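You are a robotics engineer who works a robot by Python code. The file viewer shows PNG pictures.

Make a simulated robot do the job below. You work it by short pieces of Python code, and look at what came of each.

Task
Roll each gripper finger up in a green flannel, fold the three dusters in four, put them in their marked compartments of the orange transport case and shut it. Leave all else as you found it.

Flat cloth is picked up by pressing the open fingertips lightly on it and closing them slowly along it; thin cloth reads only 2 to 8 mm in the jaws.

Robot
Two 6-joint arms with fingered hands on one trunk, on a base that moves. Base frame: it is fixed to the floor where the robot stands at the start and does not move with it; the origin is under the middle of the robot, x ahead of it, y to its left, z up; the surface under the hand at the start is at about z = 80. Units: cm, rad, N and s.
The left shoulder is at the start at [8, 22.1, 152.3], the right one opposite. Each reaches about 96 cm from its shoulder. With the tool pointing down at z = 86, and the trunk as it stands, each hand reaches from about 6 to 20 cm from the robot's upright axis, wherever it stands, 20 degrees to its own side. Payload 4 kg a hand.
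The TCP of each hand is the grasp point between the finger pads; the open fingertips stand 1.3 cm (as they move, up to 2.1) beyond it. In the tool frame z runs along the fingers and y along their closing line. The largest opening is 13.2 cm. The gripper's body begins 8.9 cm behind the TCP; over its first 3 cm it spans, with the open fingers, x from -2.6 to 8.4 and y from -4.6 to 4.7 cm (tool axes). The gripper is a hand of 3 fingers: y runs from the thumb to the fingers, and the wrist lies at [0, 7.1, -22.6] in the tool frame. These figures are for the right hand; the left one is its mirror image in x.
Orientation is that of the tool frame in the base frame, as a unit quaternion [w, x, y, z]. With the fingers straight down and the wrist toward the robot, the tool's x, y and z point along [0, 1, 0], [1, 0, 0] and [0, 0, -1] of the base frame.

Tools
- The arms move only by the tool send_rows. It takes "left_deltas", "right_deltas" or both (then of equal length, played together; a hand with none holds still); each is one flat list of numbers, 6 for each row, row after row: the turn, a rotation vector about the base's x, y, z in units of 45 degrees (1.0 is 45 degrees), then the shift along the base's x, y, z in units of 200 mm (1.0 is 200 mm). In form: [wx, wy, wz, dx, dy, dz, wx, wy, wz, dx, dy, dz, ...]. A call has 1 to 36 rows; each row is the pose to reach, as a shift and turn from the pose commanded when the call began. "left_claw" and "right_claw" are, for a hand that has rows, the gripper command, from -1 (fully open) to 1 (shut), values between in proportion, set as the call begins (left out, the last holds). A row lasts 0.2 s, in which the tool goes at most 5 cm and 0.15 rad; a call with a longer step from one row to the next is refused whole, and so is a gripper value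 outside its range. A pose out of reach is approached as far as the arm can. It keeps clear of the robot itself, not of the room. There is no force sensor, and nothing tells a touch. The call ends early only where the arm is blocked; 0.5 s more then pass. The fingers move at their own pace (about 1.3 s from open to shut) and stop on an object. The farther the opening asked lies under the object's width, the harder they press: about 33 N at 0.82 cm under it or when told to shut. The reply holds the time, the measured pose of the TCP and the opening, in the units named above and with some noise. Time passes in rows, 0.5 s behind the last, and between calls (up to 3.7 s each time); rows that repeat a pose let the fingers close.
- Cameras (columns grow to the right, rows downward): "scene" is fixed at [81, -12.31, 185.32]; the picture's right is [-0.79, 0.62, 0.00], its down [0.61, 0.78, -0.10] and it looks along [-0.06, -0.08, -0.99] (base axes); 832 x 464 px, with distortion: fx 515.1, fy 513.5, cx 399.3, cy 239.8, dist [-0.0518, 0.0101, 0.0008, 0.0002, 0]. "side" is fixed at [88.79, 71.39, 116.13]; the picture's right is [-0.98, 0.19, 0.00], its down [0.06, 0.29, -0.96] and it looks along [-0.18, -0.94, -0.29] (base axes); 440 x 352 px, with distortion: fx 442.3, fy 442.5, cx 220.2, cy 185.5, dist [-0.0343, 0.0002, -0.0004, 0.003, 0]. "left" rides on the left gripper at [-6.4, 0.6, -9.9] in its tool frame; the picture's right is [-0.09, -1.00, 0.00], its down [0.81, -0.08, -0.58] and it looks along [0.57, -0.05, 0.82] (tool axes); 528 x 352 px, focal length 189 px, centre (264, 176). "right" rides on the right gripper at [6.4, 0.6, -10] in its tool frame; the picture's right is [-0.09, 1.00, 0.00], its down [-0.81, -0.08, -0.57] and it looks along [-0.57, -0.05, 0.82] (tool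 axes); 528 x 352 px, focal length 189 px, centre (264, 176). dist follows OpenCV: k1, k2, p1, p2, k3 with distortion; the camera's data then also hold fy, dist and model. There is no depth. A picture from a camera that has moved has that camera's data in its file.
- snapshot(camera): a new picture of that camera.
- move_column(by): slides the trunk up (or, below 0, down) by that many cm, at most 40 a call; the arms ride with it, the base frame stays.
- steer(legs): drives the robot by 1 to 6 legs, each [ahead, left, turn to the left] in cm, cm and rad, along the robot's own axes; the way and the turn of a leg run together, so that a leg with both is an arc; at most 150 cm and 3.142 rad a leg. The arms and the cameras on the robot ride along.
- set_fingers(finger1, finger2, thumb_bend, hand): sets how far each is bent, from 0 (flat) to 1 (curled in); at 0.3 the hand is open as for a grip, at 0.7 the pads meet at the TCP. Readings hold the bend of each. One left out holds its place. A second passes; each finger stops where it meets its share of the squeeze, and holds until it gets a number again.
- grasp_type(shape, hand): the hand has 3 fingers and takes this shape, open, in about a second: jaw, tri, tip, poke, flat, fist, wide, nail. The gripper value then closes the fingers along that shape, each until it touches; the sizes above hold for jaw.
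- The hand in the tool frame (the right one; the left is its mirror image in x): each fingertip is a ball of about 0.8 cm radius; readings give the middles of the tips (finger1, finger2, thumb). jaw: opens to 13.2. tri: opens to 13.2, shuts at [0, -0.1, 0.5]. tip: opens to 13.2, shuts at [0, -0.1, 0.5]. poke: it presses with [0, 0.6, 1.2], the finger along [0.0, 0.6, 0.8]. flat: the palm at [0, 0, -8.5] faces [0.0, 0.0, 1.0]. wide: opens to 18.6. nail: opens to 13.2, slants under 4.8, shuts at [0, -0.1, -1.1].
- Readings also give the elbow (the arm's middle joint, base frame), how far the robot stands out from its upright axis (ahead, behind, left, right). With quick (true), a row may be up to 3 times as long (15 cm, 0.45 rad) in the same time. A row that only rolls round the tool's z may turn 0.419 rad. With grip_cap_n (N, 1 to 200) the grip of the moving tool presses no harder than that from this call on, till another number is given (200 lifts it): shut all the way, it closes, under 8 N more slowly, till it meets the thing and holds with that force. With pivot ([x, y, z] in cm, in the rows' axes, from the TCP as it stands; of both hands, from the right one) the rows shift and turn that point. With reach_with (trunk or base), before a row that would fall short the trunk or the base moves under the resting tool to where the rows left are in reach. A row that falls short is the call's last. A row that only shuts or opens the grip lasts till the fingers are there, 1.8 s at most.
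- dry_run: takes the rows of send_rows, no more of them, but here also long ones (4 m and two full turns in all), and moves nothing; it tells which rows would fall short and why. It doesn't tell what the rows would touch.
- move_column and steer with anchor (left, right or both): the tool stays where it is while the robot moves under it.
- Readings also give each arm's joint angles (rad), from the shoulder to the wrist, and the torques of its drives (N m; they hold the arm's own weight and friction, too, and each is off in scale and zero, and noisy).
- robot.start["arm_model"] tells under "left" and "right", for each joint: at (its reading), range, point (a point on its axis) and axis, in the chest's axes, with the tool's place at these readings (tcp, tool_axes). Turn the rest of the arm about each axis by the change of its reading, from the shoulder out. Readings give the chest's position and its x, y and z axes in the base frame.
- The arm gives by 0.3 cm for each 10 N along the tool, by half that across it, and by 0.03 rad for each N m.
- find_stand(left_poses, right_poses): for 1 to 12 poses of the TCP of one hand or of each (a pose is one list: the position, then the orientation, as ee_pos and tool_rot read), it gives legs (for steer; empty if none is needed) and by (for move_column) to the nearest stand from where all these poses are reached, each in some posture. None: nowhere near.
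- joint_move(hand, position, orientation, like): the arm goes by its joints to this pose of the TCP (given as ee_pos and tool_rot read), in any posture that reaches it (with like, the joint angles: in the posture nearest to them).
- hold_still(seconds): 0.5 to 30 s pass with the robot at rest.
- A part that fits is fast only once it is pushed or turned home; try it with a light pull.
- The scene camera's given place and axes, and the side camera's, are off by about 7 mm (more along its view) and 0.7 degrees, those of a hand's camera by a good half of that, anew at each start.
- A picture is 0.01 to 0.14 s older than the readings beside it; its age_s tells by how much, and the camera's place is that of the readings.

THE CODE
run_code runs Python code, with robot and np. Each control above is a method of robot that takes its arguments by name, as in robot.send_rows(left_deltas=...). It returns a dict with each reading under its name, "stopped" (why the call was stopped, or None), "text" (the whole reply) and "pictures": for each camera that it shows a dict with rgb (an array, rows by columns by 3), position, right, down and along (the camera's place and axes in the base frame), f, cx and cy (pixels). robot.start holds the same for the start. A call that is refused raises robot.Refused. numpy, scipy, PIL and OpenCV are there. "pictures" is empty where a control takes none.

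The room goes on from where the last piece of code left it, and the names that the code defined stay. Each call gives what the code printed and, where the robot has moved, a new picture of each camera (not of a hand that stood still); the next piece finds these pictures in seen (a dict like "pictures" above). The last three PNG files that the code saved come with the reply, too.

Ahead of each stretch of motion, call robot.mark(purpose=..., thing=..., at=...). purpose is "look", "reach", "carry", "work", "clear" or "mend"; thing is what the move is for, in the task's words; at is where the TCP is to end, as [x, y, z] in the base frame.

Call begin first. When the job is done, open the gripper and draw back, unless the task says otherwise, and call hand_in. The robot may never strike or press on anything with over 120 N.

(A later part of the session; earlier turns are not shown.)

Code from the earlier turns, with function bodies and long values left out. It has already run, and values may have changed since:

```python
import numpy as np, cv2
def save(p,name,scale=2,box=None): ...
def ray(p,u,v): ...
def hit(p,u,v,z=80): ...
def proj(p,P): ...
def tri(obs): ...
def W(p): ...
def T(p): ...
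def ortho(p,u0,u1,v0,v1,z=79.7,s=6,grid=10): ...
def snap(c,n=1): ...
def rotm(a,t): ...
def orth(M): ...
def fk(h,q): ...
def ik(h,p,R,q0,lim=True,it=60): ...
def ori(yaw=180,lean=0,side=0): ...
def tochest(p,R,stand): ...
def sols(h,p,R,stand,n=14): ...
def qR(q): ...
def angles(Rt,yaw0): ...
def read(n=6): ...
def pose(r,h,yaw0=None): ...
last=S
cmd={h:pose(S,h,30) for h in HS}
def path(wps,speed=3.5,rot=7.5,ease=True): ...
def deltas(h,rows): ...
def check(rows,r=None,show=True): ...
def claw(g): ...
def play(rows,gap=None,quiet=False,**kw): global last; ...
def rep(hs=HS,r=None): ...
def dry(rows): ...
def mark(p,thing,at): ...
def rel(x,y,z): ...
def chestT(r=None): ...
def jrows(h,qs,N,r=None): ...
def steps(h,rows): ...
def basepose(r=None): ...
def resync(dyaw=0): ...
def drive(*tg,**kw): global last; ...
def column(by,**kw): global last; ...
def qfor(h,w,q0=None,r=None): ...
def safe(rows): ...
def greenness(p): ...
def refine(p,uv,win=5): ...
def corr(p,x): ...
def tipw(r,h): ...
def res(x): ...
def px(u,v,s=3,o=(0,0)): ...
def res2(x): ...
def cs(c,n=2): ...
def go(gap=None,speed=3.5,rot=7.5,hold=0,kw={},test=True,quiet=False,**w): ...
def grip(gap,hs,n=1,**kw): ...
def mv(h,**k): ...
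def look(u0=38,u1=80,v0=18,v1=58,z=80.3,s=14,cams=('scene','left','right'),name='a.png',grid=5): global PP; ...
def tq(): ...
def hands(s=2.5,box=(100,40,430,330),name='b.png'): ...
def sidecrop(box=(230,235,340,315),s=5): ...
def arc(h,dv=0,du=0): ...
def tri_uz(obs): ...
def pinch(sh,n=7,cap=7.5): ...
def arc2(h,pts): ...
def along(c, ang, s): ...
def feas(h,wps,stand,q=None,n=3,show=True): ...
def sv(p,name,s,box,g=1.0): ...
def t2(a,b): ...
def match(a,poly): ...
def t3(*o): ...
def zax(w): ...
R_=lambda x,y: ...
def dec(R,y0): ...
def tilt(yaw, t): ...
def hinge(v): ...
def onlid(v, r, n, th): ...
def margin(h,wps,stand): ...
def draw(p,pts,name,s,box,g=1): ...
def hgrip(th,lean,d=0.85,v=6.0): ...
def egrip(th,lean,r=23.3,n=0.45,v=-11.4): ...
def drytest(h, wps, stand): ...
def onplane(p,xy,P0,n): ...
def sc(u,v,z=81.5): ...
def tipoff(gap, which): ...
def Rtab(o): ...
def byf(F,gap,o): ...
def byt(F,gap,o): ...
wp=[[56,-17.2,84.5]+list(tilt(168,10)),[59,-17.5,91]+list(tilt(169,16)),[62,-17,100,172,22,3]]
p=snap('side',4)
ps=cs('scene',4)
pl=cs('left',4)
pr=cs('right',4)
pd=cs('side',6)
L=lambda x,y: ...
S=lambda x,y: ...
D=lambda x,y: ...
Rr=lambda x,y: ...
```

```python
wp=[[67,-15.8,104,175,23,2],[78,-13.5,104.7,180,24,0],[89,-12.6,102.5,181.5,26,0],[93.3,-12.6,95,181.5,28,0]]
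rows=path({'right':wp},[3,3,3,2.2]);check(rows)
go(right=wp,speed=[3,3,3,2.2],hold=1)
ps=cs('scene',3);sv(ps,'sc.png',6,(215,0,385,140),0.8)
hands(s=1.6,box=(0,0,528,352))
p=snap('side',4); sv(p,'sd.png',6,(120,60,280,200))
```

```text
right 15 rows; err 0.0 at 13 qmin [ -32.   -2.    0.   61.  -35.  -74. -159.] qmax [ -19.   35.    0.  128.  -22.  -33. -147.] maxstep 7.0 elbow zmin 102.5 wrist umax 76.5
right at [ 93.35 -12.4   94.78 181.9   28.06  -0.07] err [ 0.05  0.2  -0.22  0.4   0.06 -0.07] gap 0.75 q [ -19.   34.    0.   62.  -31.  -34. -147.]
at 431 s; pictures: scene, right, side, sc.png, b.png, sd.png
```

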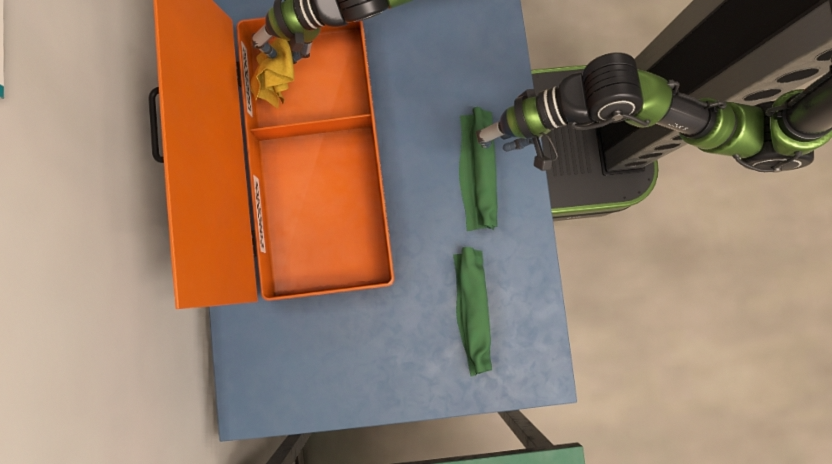

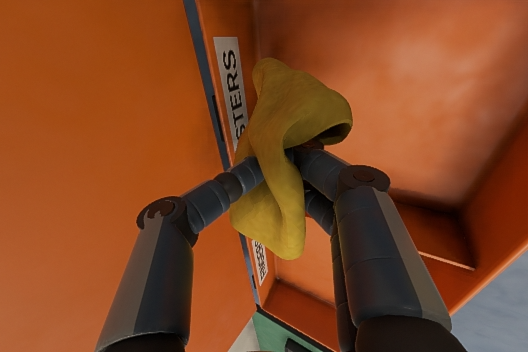

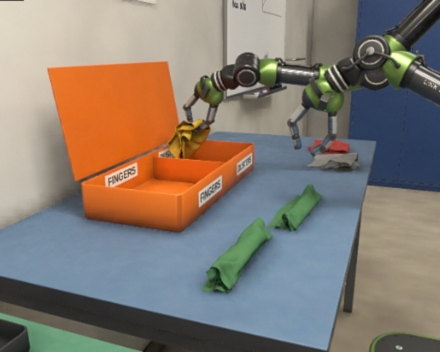

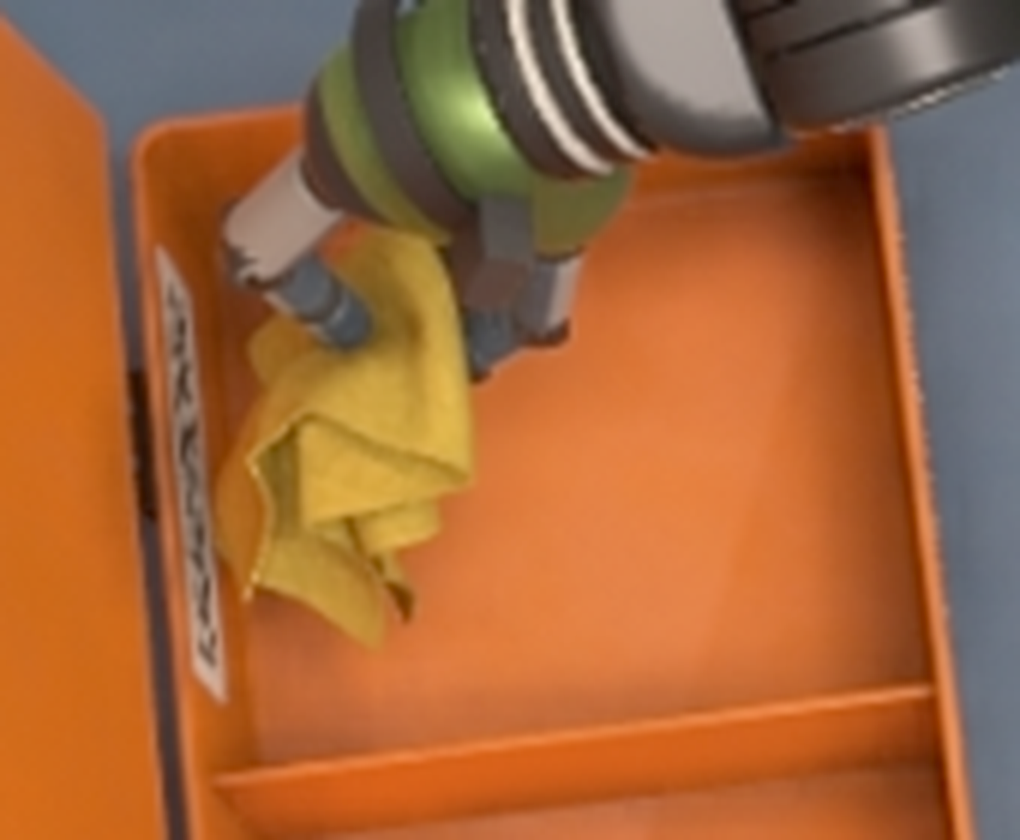

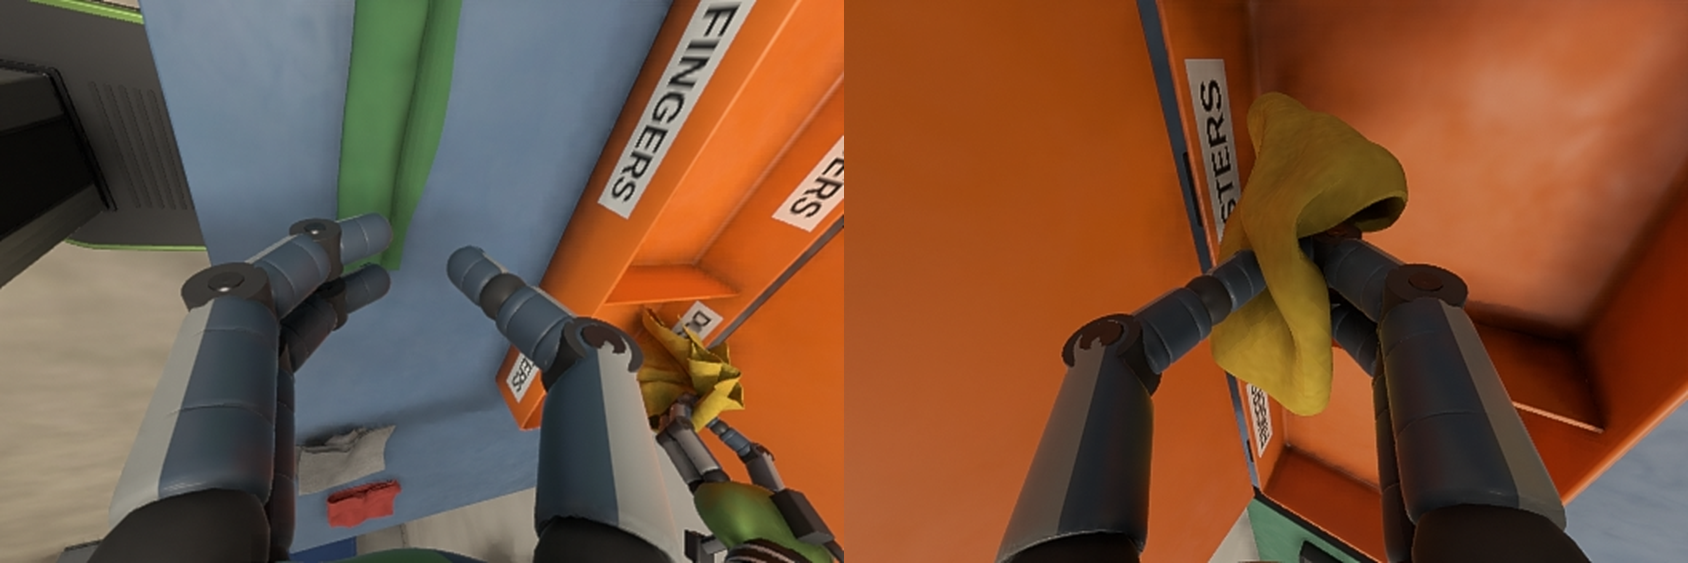

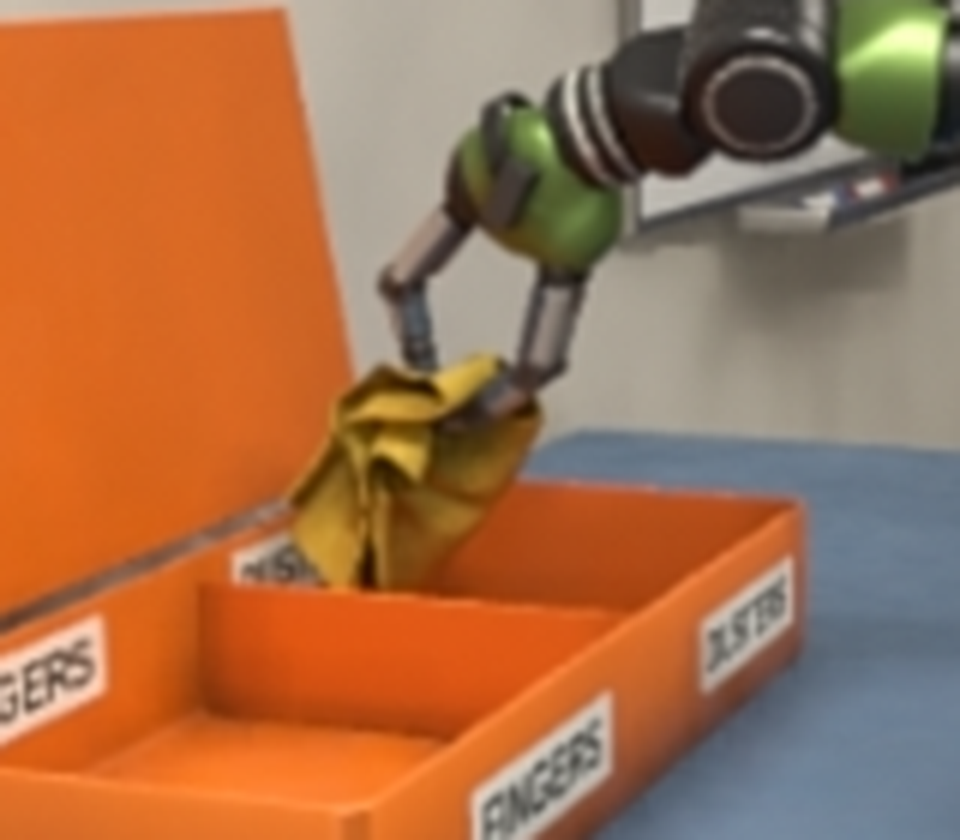

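```python
pd=cs('side',4)
S=lambda x,y:(ps,*px(x,y,6,(215,0)));D=lambda x,y:(pd,*px(x,y,6,(120,60)))
P0=pose(last,'right')[:3];R_=ori(*cmd['right'][3:])
for nm,a,b in [('fk',S(545,328),D(545,368)),('tk',S(245,262),D(397,287)),('palm',S(560,262),D(560,280))]:
    X,e=t3(a,b);print(nm,X,e,R_.T@(X-P0))
print(T(pd['position']))
for nm,a,b in [('c2',S(378,645),D(345,590)),('top',S(250,598),D(290,497))]:
    print(nm,t3(a,b))
```

```text
fk [ 87.23 -10.68  96.94] [0.37, 0.37] [-1.83  4.34 -4.78]
tk [ 95.41 -11.81 100.41] [0.14, 0.14] [-0.47 -4.48 -4.  ]
palm [ 86.16 -10.43 101.26] [0.24, 0.24] [-2.06  3.25 -9.1 ]
[ 37.03 108.04 116.53]
c2 (array([95.37, -5.32, 86.4 ]), [0.04, 0.04])
top (array([98.4 , -5.61, 90.76]), [0.05, 0.05])
at 431 s; pictures: none, as the robot has not moved
```

```python
wp=arc2('right',[(93.0,92.6,31),(91,89.6,34),(88.3,86.6,31),(86.4,84.2,22),(85.7,83.0,16)])
go(right=wp,speed=1.8,hold=1);tq()
ps=cs('scene',3);sv(ps,'sc.png',6,(215,0,385,140),0.8)
pr=cs('right',3);sv(pr,'b.png',2.5,(60,0,528,352),0.7)
```

```text
right at [ 85.78 -12.24  83.18 181.5   16.46  -0.07] err [ 0.08  0.36  0.18 -0.    0.46 -0.07] gap 0.79 q [ -21.   29.    0.   57.  -29.  -35. -145.]
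tq [ 0.3  -0.32  0.16 12.55  0.11  1.03  0.18] [-0.66 19.37 -0.4   4.6  -0.19  0.33  0.06]
tips [-1.18  1.87  0.55  1.24  1.93  0.58 -0.01 -2.02  0.39] [ 1.2   0.73  0.24 -1.2   0.89  0.44  0.03 -0.74  0.11]
at 434 s; pictures: scene, right, side, sc.png, b.png
```

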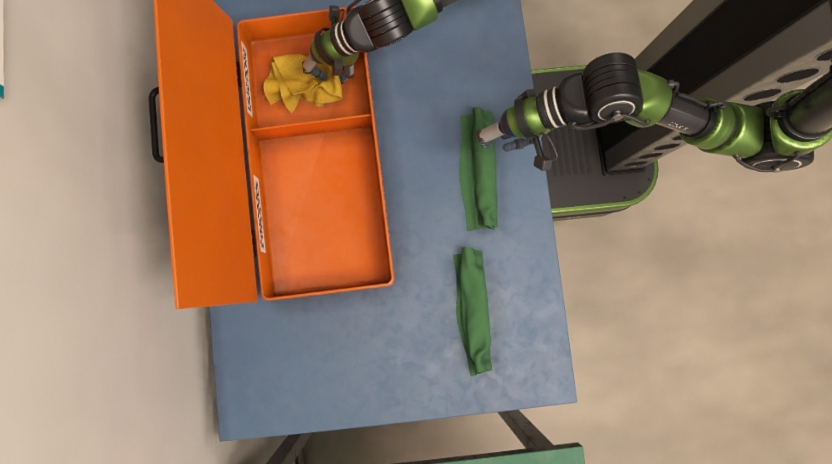

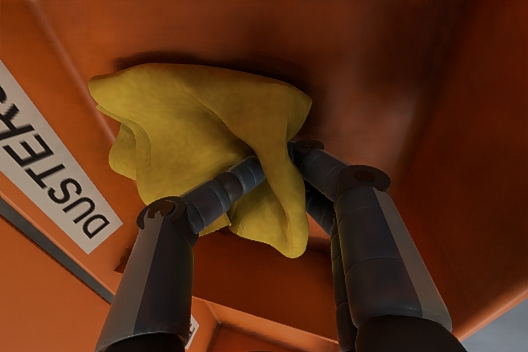

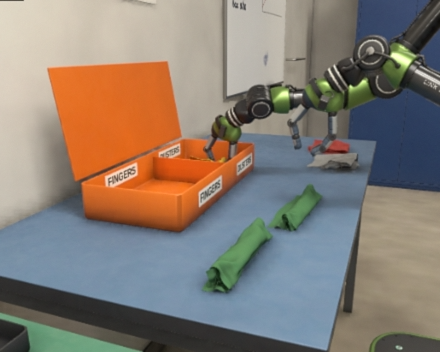

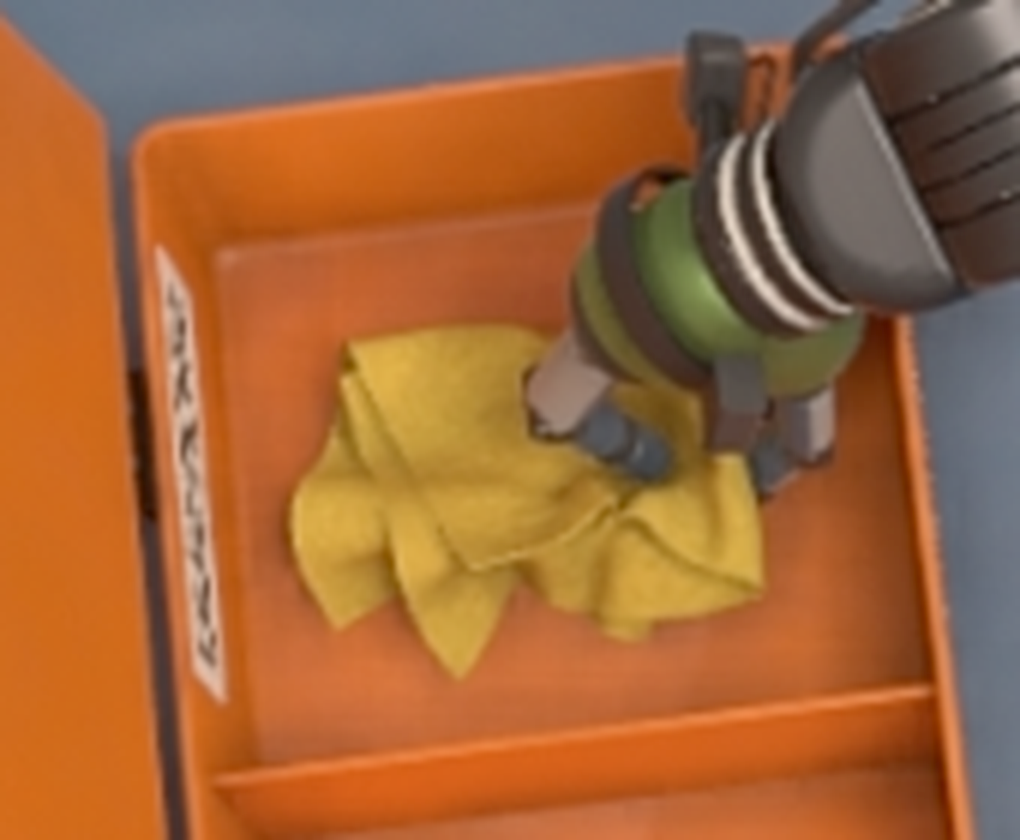

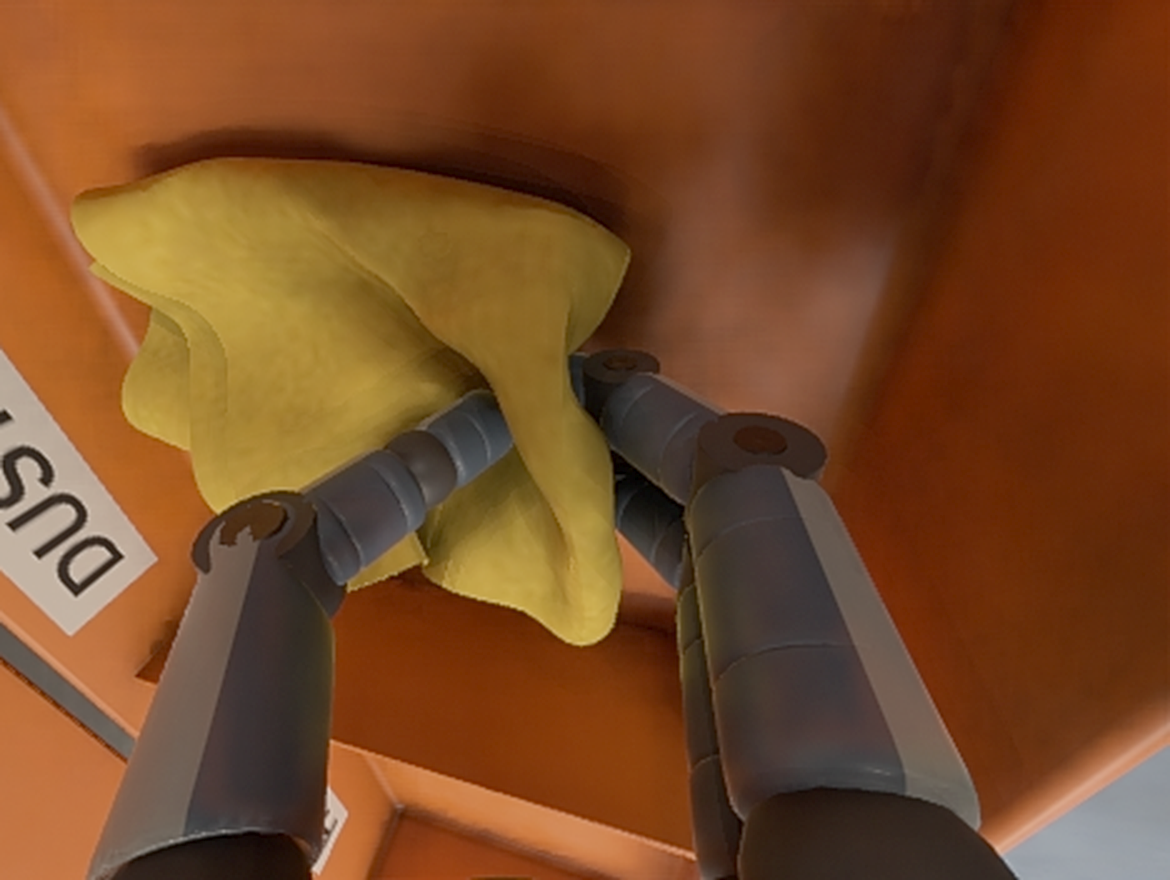

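```python
mark('clear','yellow duster',[82,-14,98])
wp=arc2('right',[(85.8,83.1,13),(85.2,83.3,3),(84.8,85,-3),(84.8,90,0),(84,97,10)])
rows=path({'right':wp},[0.6,1.2,1.5,3,3.5],5);check(rows)
go(right=wp,speed=[0.6,1.2,1.5,3,3.5],rot=5,gap=3.8)
ps=cs('scene',3);sv(ps,'sc.png',6,(215,0,385,140),0.8)
pr=cs('right',3);sv(pr,'b.png',2.5,(60,0,528,352),0.7)
look(76,103,-25,1,z=81.5,s=22,cams=('scene','right'),name='a.png',grid=2)
```

```text
right 9 rows; err 0.0 at 5 qmin [ -20.   31.    0.   44.  -26.  -62. -160.] qmax [ -18.   40.    0.   79.  -13.  -36. -147.] maxstep 10.0 elbow zmin 109.9 wrist umax 78.8
right at [ 83.89 -12.41  96.86 181.25  10.17  -0.01] err [-0.11  0.19 -0.14 -0.25  0.17 -0.01] gap 3.69 q [ -21.   30.    0.   80.  -17.  -63. -160.]
at 436 s; pictures: scene, right, side, sc.png, b.png, a.png
```

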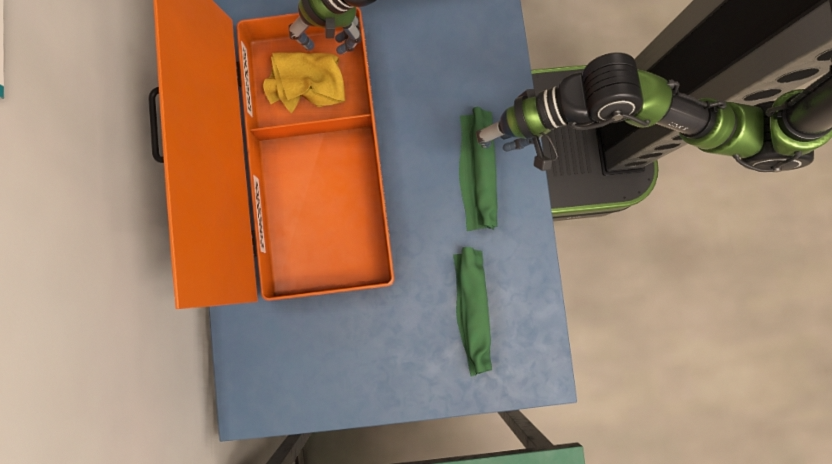

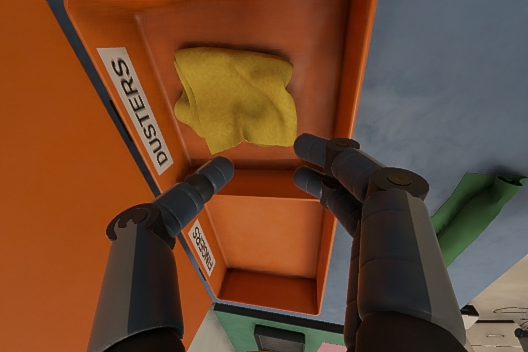

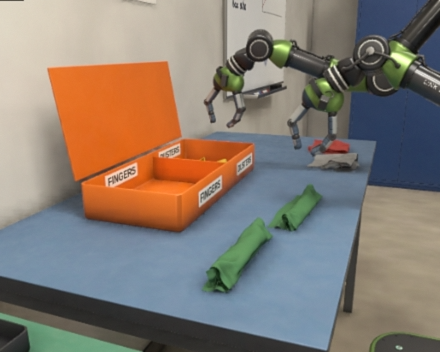

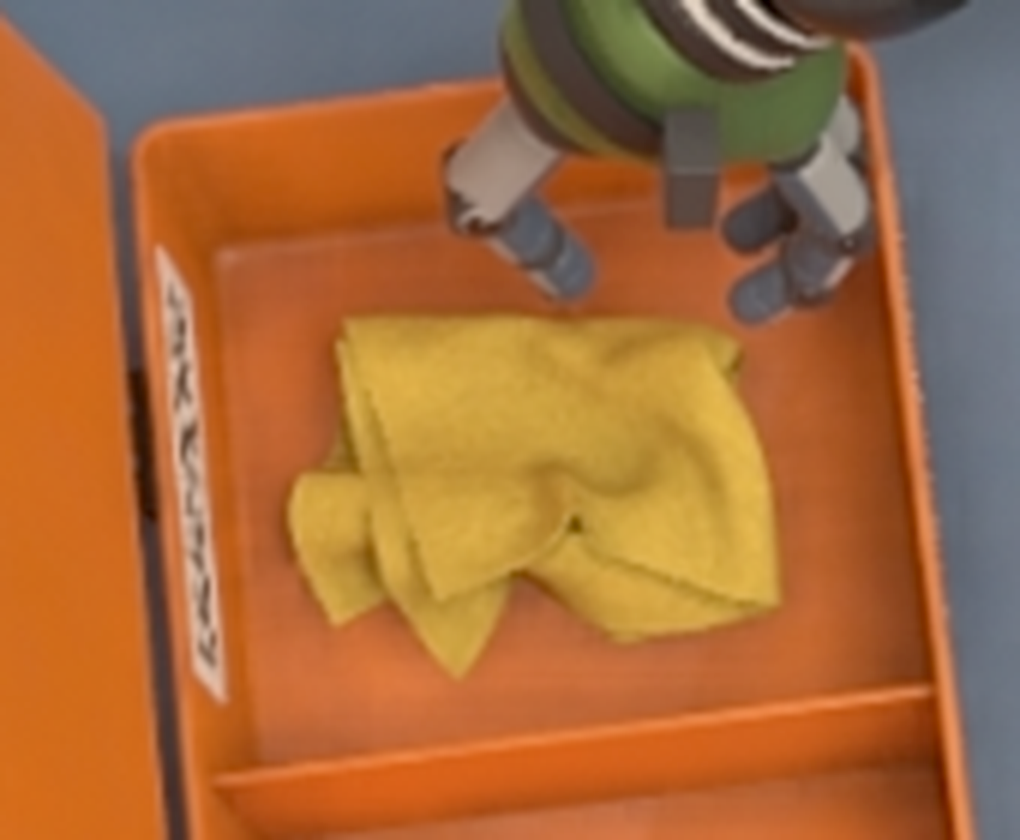

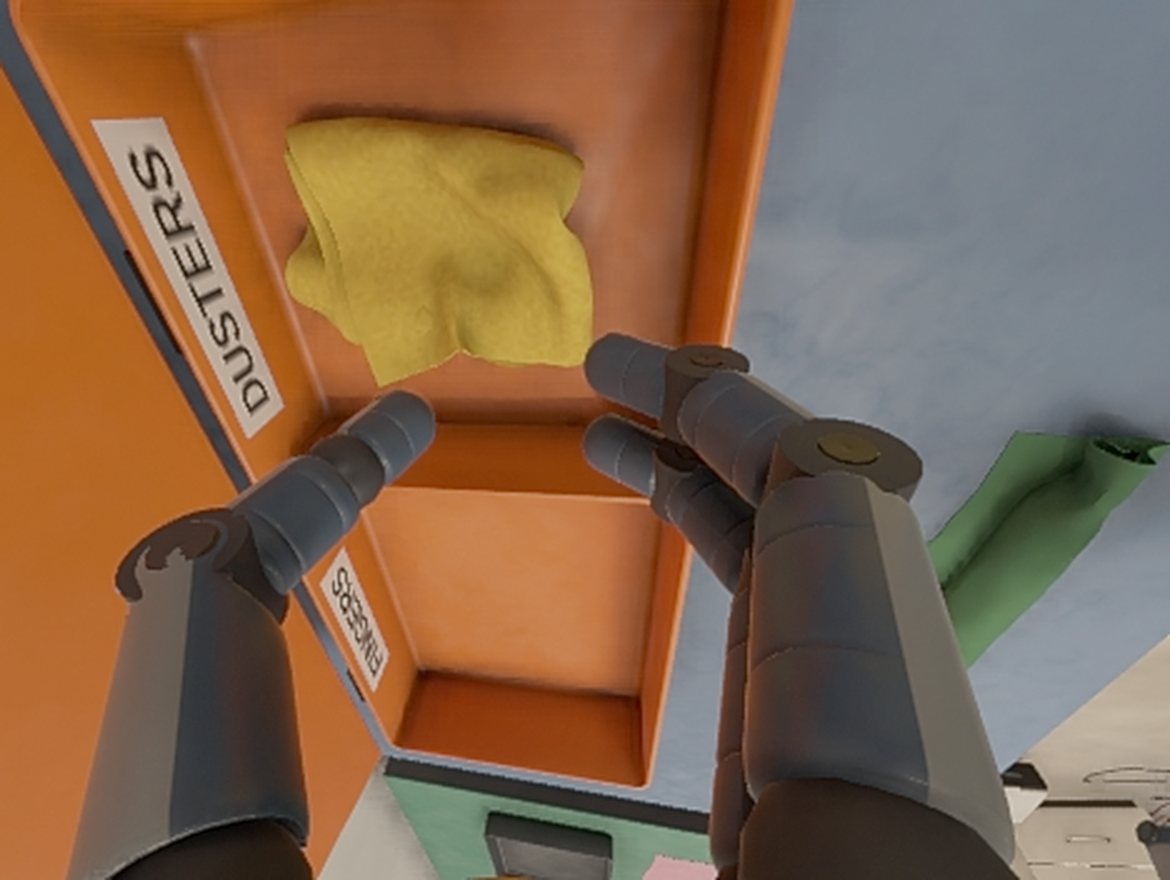

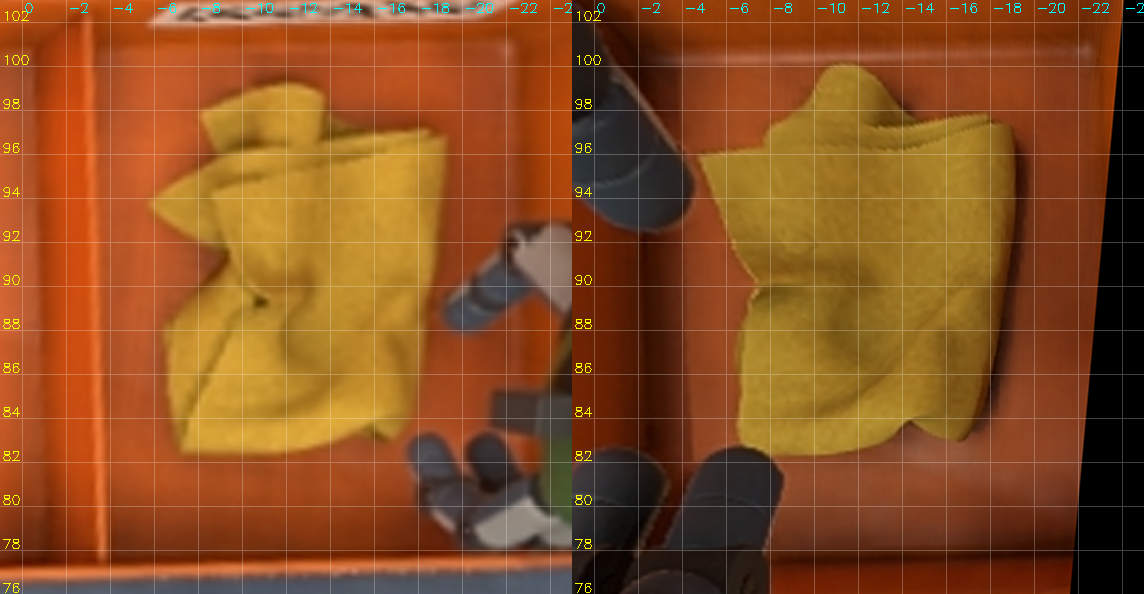

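```python
ps=cs('scene',8);pr=cs('right',6);pl=cs('left',6);pd=cs('side',6)
sv(ps,'sc.png',11,(255,40,355,122),1.2)
sv(pr,'b.png',7,(160,35,310,165),0.8)
sv(pd,'sd.png',14,(170,135,250,180),0.8)
```

```text
at 436 s; pictures: sc.png, b.png, sd.png
```

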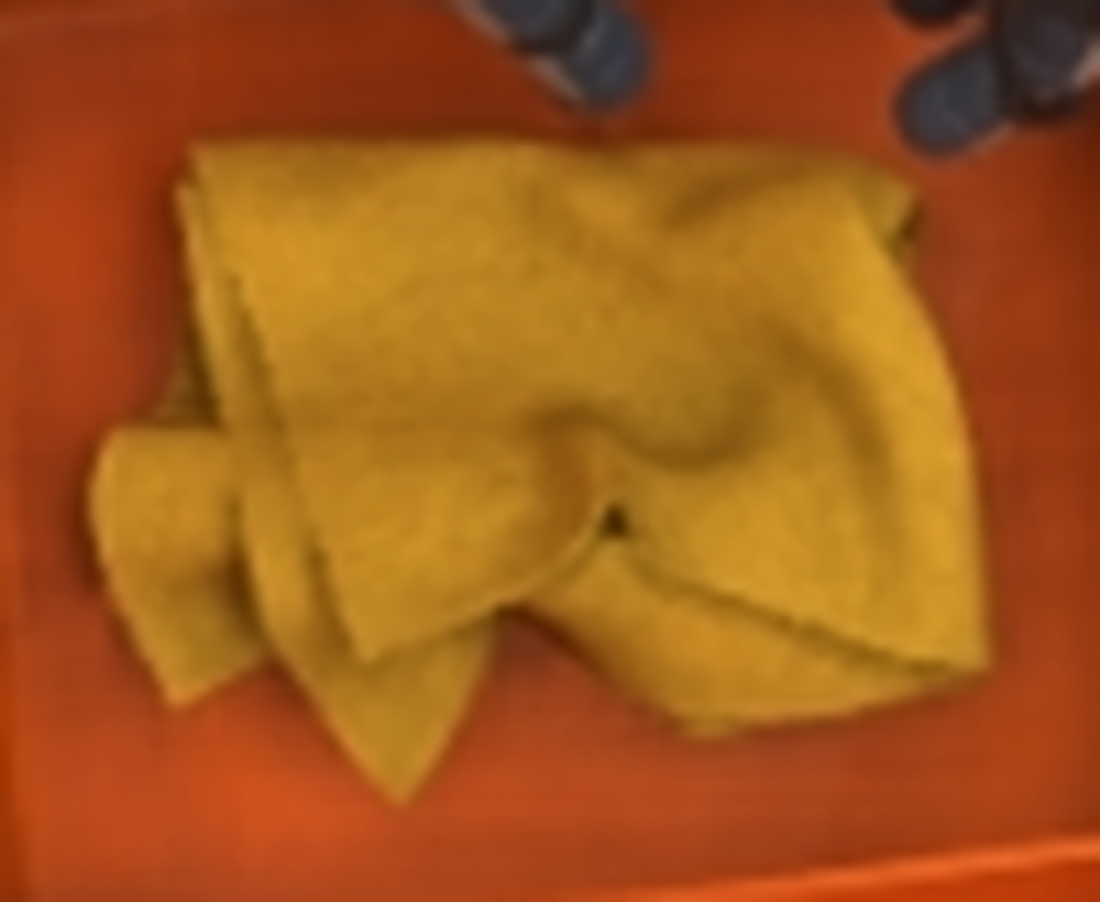

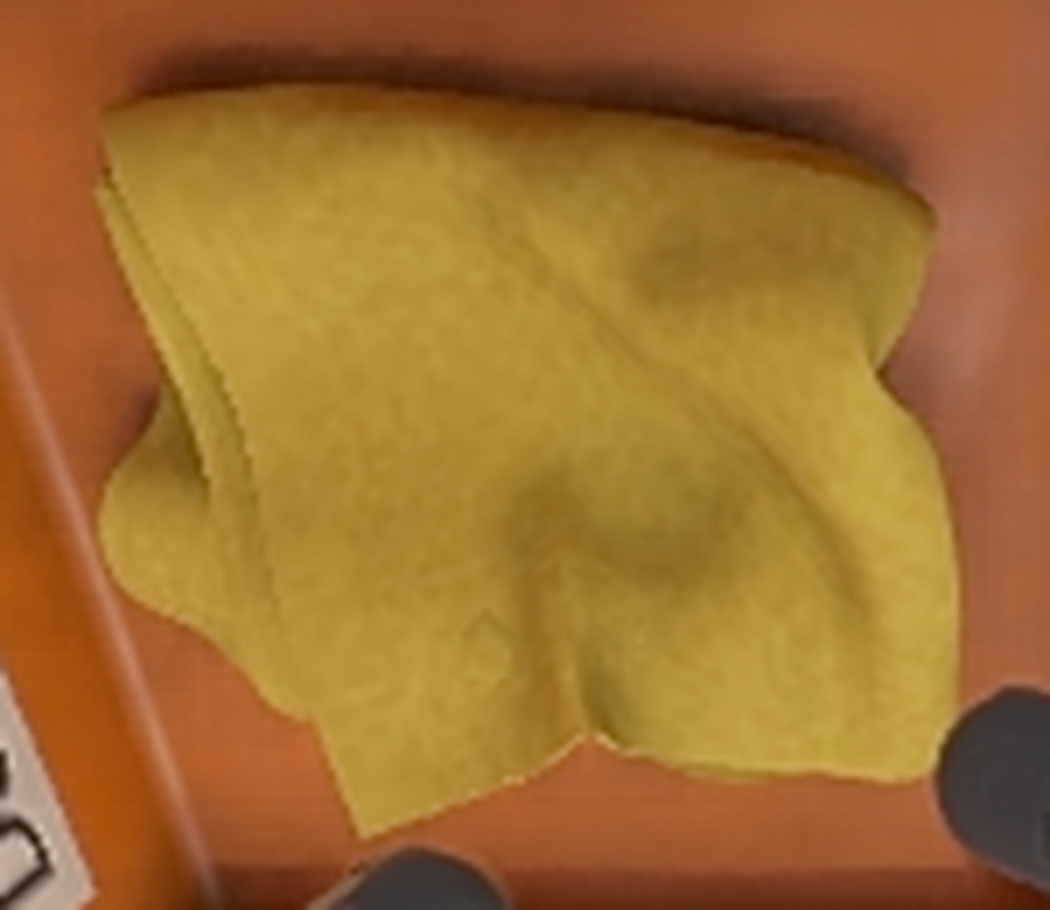

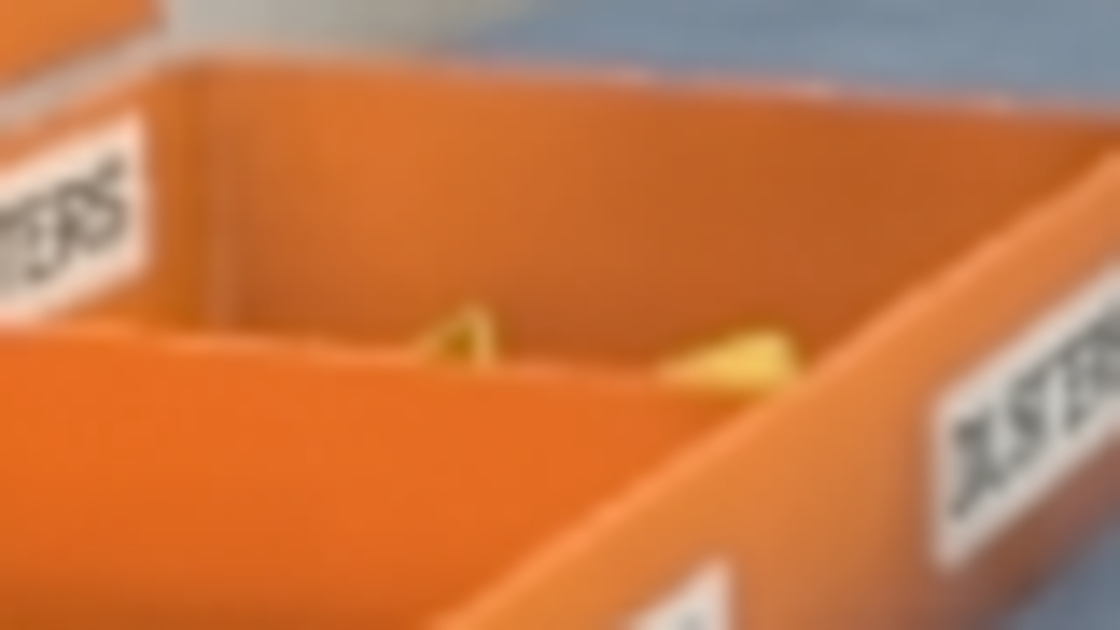

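```python
S=lambda x,y:(ps,*px(x,y,11,(255,40)));Rr=lambda x,y:(pr,*px(x,y,7,(160,35)));D=lambda x,y:(pd,*px(x,y,14,(170,135)))
for nm,a in [('top corner',(S(365,660),Rr(365,838))),('peak',(S(613,500),Rr(592,735))),('peak2',(S(613,500),D(482,305))),('C1',(S(990,668),Rr(935,778))),('O',(S(915,190),Rr(932,215))),('farO',(S(192,148),Rr(103,118))),('wave',(S(90,490),Rr(100,520))),('c3',(S(178,708),Rr(290,718)))]:
    print(nm,t3(*a))
for x,y in [(400,805),(178,708),(700,738)]:
    print([T(hit(ps,*S(x,y)[1:],z)).round(1) for z in (80.7,82)])
print(T(ps['position']))
```

```text
top corner (array([93.5 , -7.03, 85.5 ]), [0.05, 0.05])
peak (array([88.61, -9.43, 85.78]), [0.07, 0.07])
peak2 (array([88.47, -9.14, 86.6 ]), [0.11, 0.11])
C1 (array([82.54, -6.95, 82.21]), [0.15, 0.15])
O (array([ 83.  , -16.72,  81.8 ]), [0.03, 0.03])
farO (array([ 96.67, -18.84,  82.32]), [0.08, 0.08])
wave (array([ 99.11, -12.26,  82.39]), [0.16, 0.16])
c3 (array([97.39, -7.82, 81.46]), [0.45, 0.45])
[array([93.9, -6. , 80.7]), array([93.7, -5.5, 82. ])]
[array([98. , -8.4, 80.7]), array([97.7, -7.8, 82. ])]
[array([88.1, -6.7, 80.7]), array([87.9, -6.2, 82. ])]
[ 75.03  32.77 184.59]
at 436 s; pictures: none, as the robot has not moved
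```

```python
b=basepose();zc=T(last['chest position'])[2];print(b,zc)
for yaw in (90,100,110):
  for ln in (0,10,20):
    wp=[list(cmd['right']),[88,-15,96,140,ln,0],[89.8,-16.5,92,yaw,ln,0],[89.8,-16.5,82,yaw,ln,0]]
    print(yaw,ln,end=' ');feas('right',wp,(b[0],b[1],b[2],zc))
```

```text
[ 12.9  -10.26   0.16] 140.19
90 0 right (np.float64(12.901185216062055), np.float64(-10.264537009571443), np.float64(0.1570676931608084), np.float64(140.19)) err 8.15 at 3.0 qmin [ -20.   30.    0.   27.  -40.  -96. -160.] qmax [-18.  58.   0.  80. -16. -63. -68.]
90 10 right (np.float64(12.901185216062055), np.float64(-10.264537009571443), np.float64(0.1570676931608084), np.float64(140.19)) err 5.67 at 3.0 qmin [ -21.   30.    0.    2.  -44.  -83. -160.] qmax [-19.  68.   0.  80. -16. -63. -52.]
90 20 right (np.float64(12.901185216062055), np.float64(-10.264537009571443), np.float64(0.1570676931608084), np.float64(140.19)) err 3.21 at 3.0 qmin [ -22.   30.    0.   19.  -48.  -86. -160.] qmax [-20.  56.   0.  80. -16. -62. -48.]
100 0 right (np.float64(12.901185216062055), np.float64(-10.264537009571443), np.float64(0.1570676931608084), np.float64(140.19)) err 7.71 at 3.0 qmin [ -20.   30.    0.    2.  -41.  -80. -160.] qmax [-18.  69.   0.  80. -16. -63. -68.]
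100 10 right (np.float64(12.901185216062055), np.float64(-10.264537009571443), np.float64(0.1570676931608084), np.float64(140.19)) err 4.97 at 3.0 qmin [ -21.   30.    0.   10.  -44.  -80. -160.] qmax [-19.  64.   0.  80. -16. -63. -61.]
100 20 right (np.float64(12.901185216062055), np.float64(-10.264537009571443), np.float64(0.1570676931608084), np.float64(140.19)) err 2.34 at 3.0 qmin [ -22.   30.    0.    2.  -53.  -82. -160.] qmax [-20.  62.   0.  80. -16. -62. -47.]
110 0 right (np.float64(12.901185216062055), np.float64(-10.264537009571443), np.float64(0.1570676931608084), np.float64(140.19)) err 6.7 at 3.0 qmin [ -20.   30.    0.    2.  -42.  -76. -160.] qmax [-18.  71.   0.  80. -16. -63. -75.]
110 10 right (np.float64(12.901185216062055), np.float64(-10.264537009571443), np.float64(0.1570676931608084), np.float64(140.19)) err 3.88 at 3.0 qmin [ -21.   30.    0.    2.  -48.  -77. -160.] qmax [-20.  65.   0.  80. -16. -62. -64.]
110 20 right (np.float64(12.901185216062055), np.float64(-10.264537009571443), np.float64(0.1570676931608084), np.float64(140.19)) err 1.54 at 3.0 qmin [ -22.   30.    0.   22.  -53.  -77. -160.] qmax [-20.  50.   0.  80. -16. -62. -61.]
at 436 s; pictures: none, as the robot has not moved
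```

```python
for st in [(24,-10,0,140),(28,-10,0,140),(24,-4,0,140),(28,-4,0,140),(28,2,0,140),(28,8,0,140),(28,-10,0,146),(28,2,0,146)]:
  for ln,sd in ((0,-7),(10,-7),(10,8)):
    wp=[list(cmd['right']+np.array([st[0]-13,st[1]+10,st[3]-140,0,0,0])*[1,1,1,0,0,0]),[88,-15,96,140,ln,0],[89.8,-16.5,92,90,ln,sd],[89.8,-16.5,82,90,ln,sd]]
    print(ln,sd,end=' ');feas('right',wp,st)
```

```text
0 -7 right (24, -10, 0, 140) err 0.01 at 0.3 qmin [ -23.   29.    0.   38.  -37. -108. -160.] qmax [-19.  42.   0.  83. -16. -63. -69.]
10 -7 right (24, -10, 0, 140) err 0.01 at 0.3 qmin [ -25.   24.    0.   54.  -41. -105. -160.] qmax [-20.  33.   0.  90. -16. -63. -65.]
10 8 right (24, -10, 0, 140) err 0.02 at 1.3 qmin [ -26.   24.    0.   38.  -49. -107. -160.] qmax [-20.  40.   0.  90. -16. -63. -58.]
0 -7 right (28, -10, 0, 140) err 0.01 at 0.3 qmin [ -25.   24.    0.   55.  -38. -113. -160.] qmax [-20.  32.   0.  91. -16. -63. -72.]
10 -7 right (28, -10, 0, 140) err 0.01 at 0.3 qmin [ -27.   18.    0.   66.  -42. -109. -160.] qmax [-20.  30.   0.  98. -16. -63. -66.]
10 8 right (28, -10, 0, 140) err 0.01 at 1.3 qmin [ -28.   18.    0.   55.  -50. -111. -160.] qmax [-20.  30.   0.  98. -16. -63. -62.]
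0 -7 right (24, -4, 0, 140) err 0.01 at 0.3 qmin [ -20.   26.    0.   47.  -36. -107. -160.] qmax [-13.  37.   0.  87. -16. -63. -75.]
10 -7 right (24, -4, 0, 140) err 0.01 at 1.3 qmin [ -20.   20.    0.   60.  -39. -103. -160.] qmax [-14.  30.   0.  95. -16. -63. -71.]
10 8 right (24, -4, 0, 140) err 0.02 at 1.3 qmin [ -20.   20.    0.   50.  -50. -105. -160.] qmax [-18.  33.   0.  95. -16. -63. -65.]
0 -7 right (28, -4, 0, 140) err 0.01 at 0.3 qmin [ -20.   21.    0.   61.  -37. -112. -160.] qmax [-14.  30.   0.  96. -16. -63. -78.]
10 -7 right (28, -4, 0, 140) err 0.01 at 1.3 qmin [ -20.   15.    0.   72.  -40. -107. -160.] qmax [-16.  30.   0. 102. -16. -63. -73.]
10 8 right (28, -4, 0, 140) err 0.02 at 1.3 qmin [ -22.   15.    0.   63.  -51. -108. -160.] qmax [-20.  30.   0. 102. -16. -63. -68.]
0 -7 right (28, 2, 0, 140) err 0.01 at 0.3 qmin [ -20.   19.    0.   65.  -36. -109. -160.] qmax [ -8.  30.   0.  99. -16. -63. -84.]
10 -7 right (28, 2, 0, 140) err 0.01 at 1.3 qmin [ -20.   13.    0.   75.  -37. -104. -160.] qmax [ -9.  30.   0. 106. -16. -63. -79.]
10 8 right (28, 2, 0, 140) err 0.02 at 1.3 qmin [ -20.   13.    0.   68.  -51. -105. -160.] qmax [-13.  30.   0. 106. -16. -63. -74.]
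0 -7 right (28, 8, 0, 140) err 0.01 at 0.3 qmin [ -20.   17.    0.   67.  -35. -106. -160.] qmax [ -2.  30.   0. 101. -16. -63. -90.]
10 -7 right (28, 8, 0, 140) err 0.01 at 0.3 qmin [ -20.   11.    0.   76.  -35. -101. -160.] qmax [ -2.  30.   0. 108. -16. -63. -85.]
10 8 right (28, 8, 0, 140) err 0.02 at 1.7 qmin [ -20.   11.    0.   72.  -50. -100. -160.] qmax [ -5.  30.   0. 108. -16. -63. -79.]
0 -7 right (28, -10, 0, 146) err 0.01 at 3.0 qmin [ -25.   22.    0.   37.  -37. -105. -160.] qmax [-20.  37.   0.  84. -16. -63. -65.]
10 -7 right (28, -10, 0, 146) err 0.01 at 0.3 qmin [ -27.   16.    0.   53.  -42. -101. -160.] qmax [-20.  30.   0.  91. -16. -63. -60.]
10 8 right (28, -10, 0, 146) err 0.02 at 3.0 qmin [ -28.   16.    0.   35.  -49. -105. -160.] qmax [-20.  36.   0.  91. -16. -63. -51.]
0 -7 right (28, 2, 0, 146) err 0.01 at 1.3 qmin [ -20.   16.    0.   51.  -35. -101. -160.] qmax [ -8.  30.   0.  93. -16. -63. -78.]
10 -7 right (28, 2, 0, 146) err 0.01 at 1.3 qmin [ -20.   10.    0.   63.  -37.  -97. -160.] qmax [ -9.  30.   0.  99. -16. -63. -73.]
10 8 right (28, 2, 0, 146) err 0.02 at 1.7 qmin [ -20.   10.    0.   54.  -49.  -99. -160.] qmax [-13.  30.   0.  99. -16. -63. -65.]
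at 436 s; pictures: none, as the robot has not moved
```

```python
mark('mend','yellow duster, rumpled in laying down',[89.8,-13,83])
drive((24.5,-10),anchor='right')
o=tilt(82,-13);print(o)
A=byt([89.6,-19.7,88.5],11,o)
wp=[[87.5,-13,95,135,5,-5],A]
rows=path({'right':wp},3,7.5);check(rows)
go(right=wp,speed=3,gap=11)
print([T(x).round(2) for x in tipw(last,'right')],last['right_fingertips'])
ps=cs('scene',3);sv(ps,'sc.png',6,(215,0,385,140),0.8)
pr=cs('right',3);sv(pr,'b.png',2.2,(0,0,528,352),0.7)
```

```text
[[11.599170114241153, 0.24863864776412006, -0.002741348394168286]] None base [24.14 -9.44  0.04]
left at [  66.76    8.61   95.5  -175.09   15.16   -0.04] err [0. 0. 0. 0. 0. 0.] gap 2.15 q [ -11.  -22.    0.  138.  -14.  -63. -163.]
right at [ 83.99 -12.25  96.93 181.67  10.07  -0.1 ] err [0. 0. 0. 0. 0. 0.] gap 3.69 q [ -25.   14.    0.  105.  -19.  -72. -158.]
[np.float64(82.202484629907), np.float64(1.7940599019290986), np.float64(-12.877722401999016)]
right 15 rows; err 0.0 at 13 qmin [ -25.   16.    0.   54.  -35. -107. -155.] qmax [-19.  41.   0. 102. -21. -73. -68.] maxstep 7.0 elbow zmin 105.2 wrist umax 90.7
right at [ 90.26 -13.64  90.29  82.22   1.6  -12.69] err [-0.19 -0.02 -0.04  0.01 -0.2   0.19] gap 10.82 q [ -19.   40.    0.   57.  -25. -108.  -69.]
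[array([89.99, -7.27, 91.21]), array([92.24, -7.56, 91.14]), array([ 89.39, -19.67,  88.45])] [[1.15, 6.32, 0.49], [-1.11, 6.32, 0.56], [0.03, -6.35, 0.45]]
at 442 s; pictures: scene, right, left, side, sc.png, b.png
```

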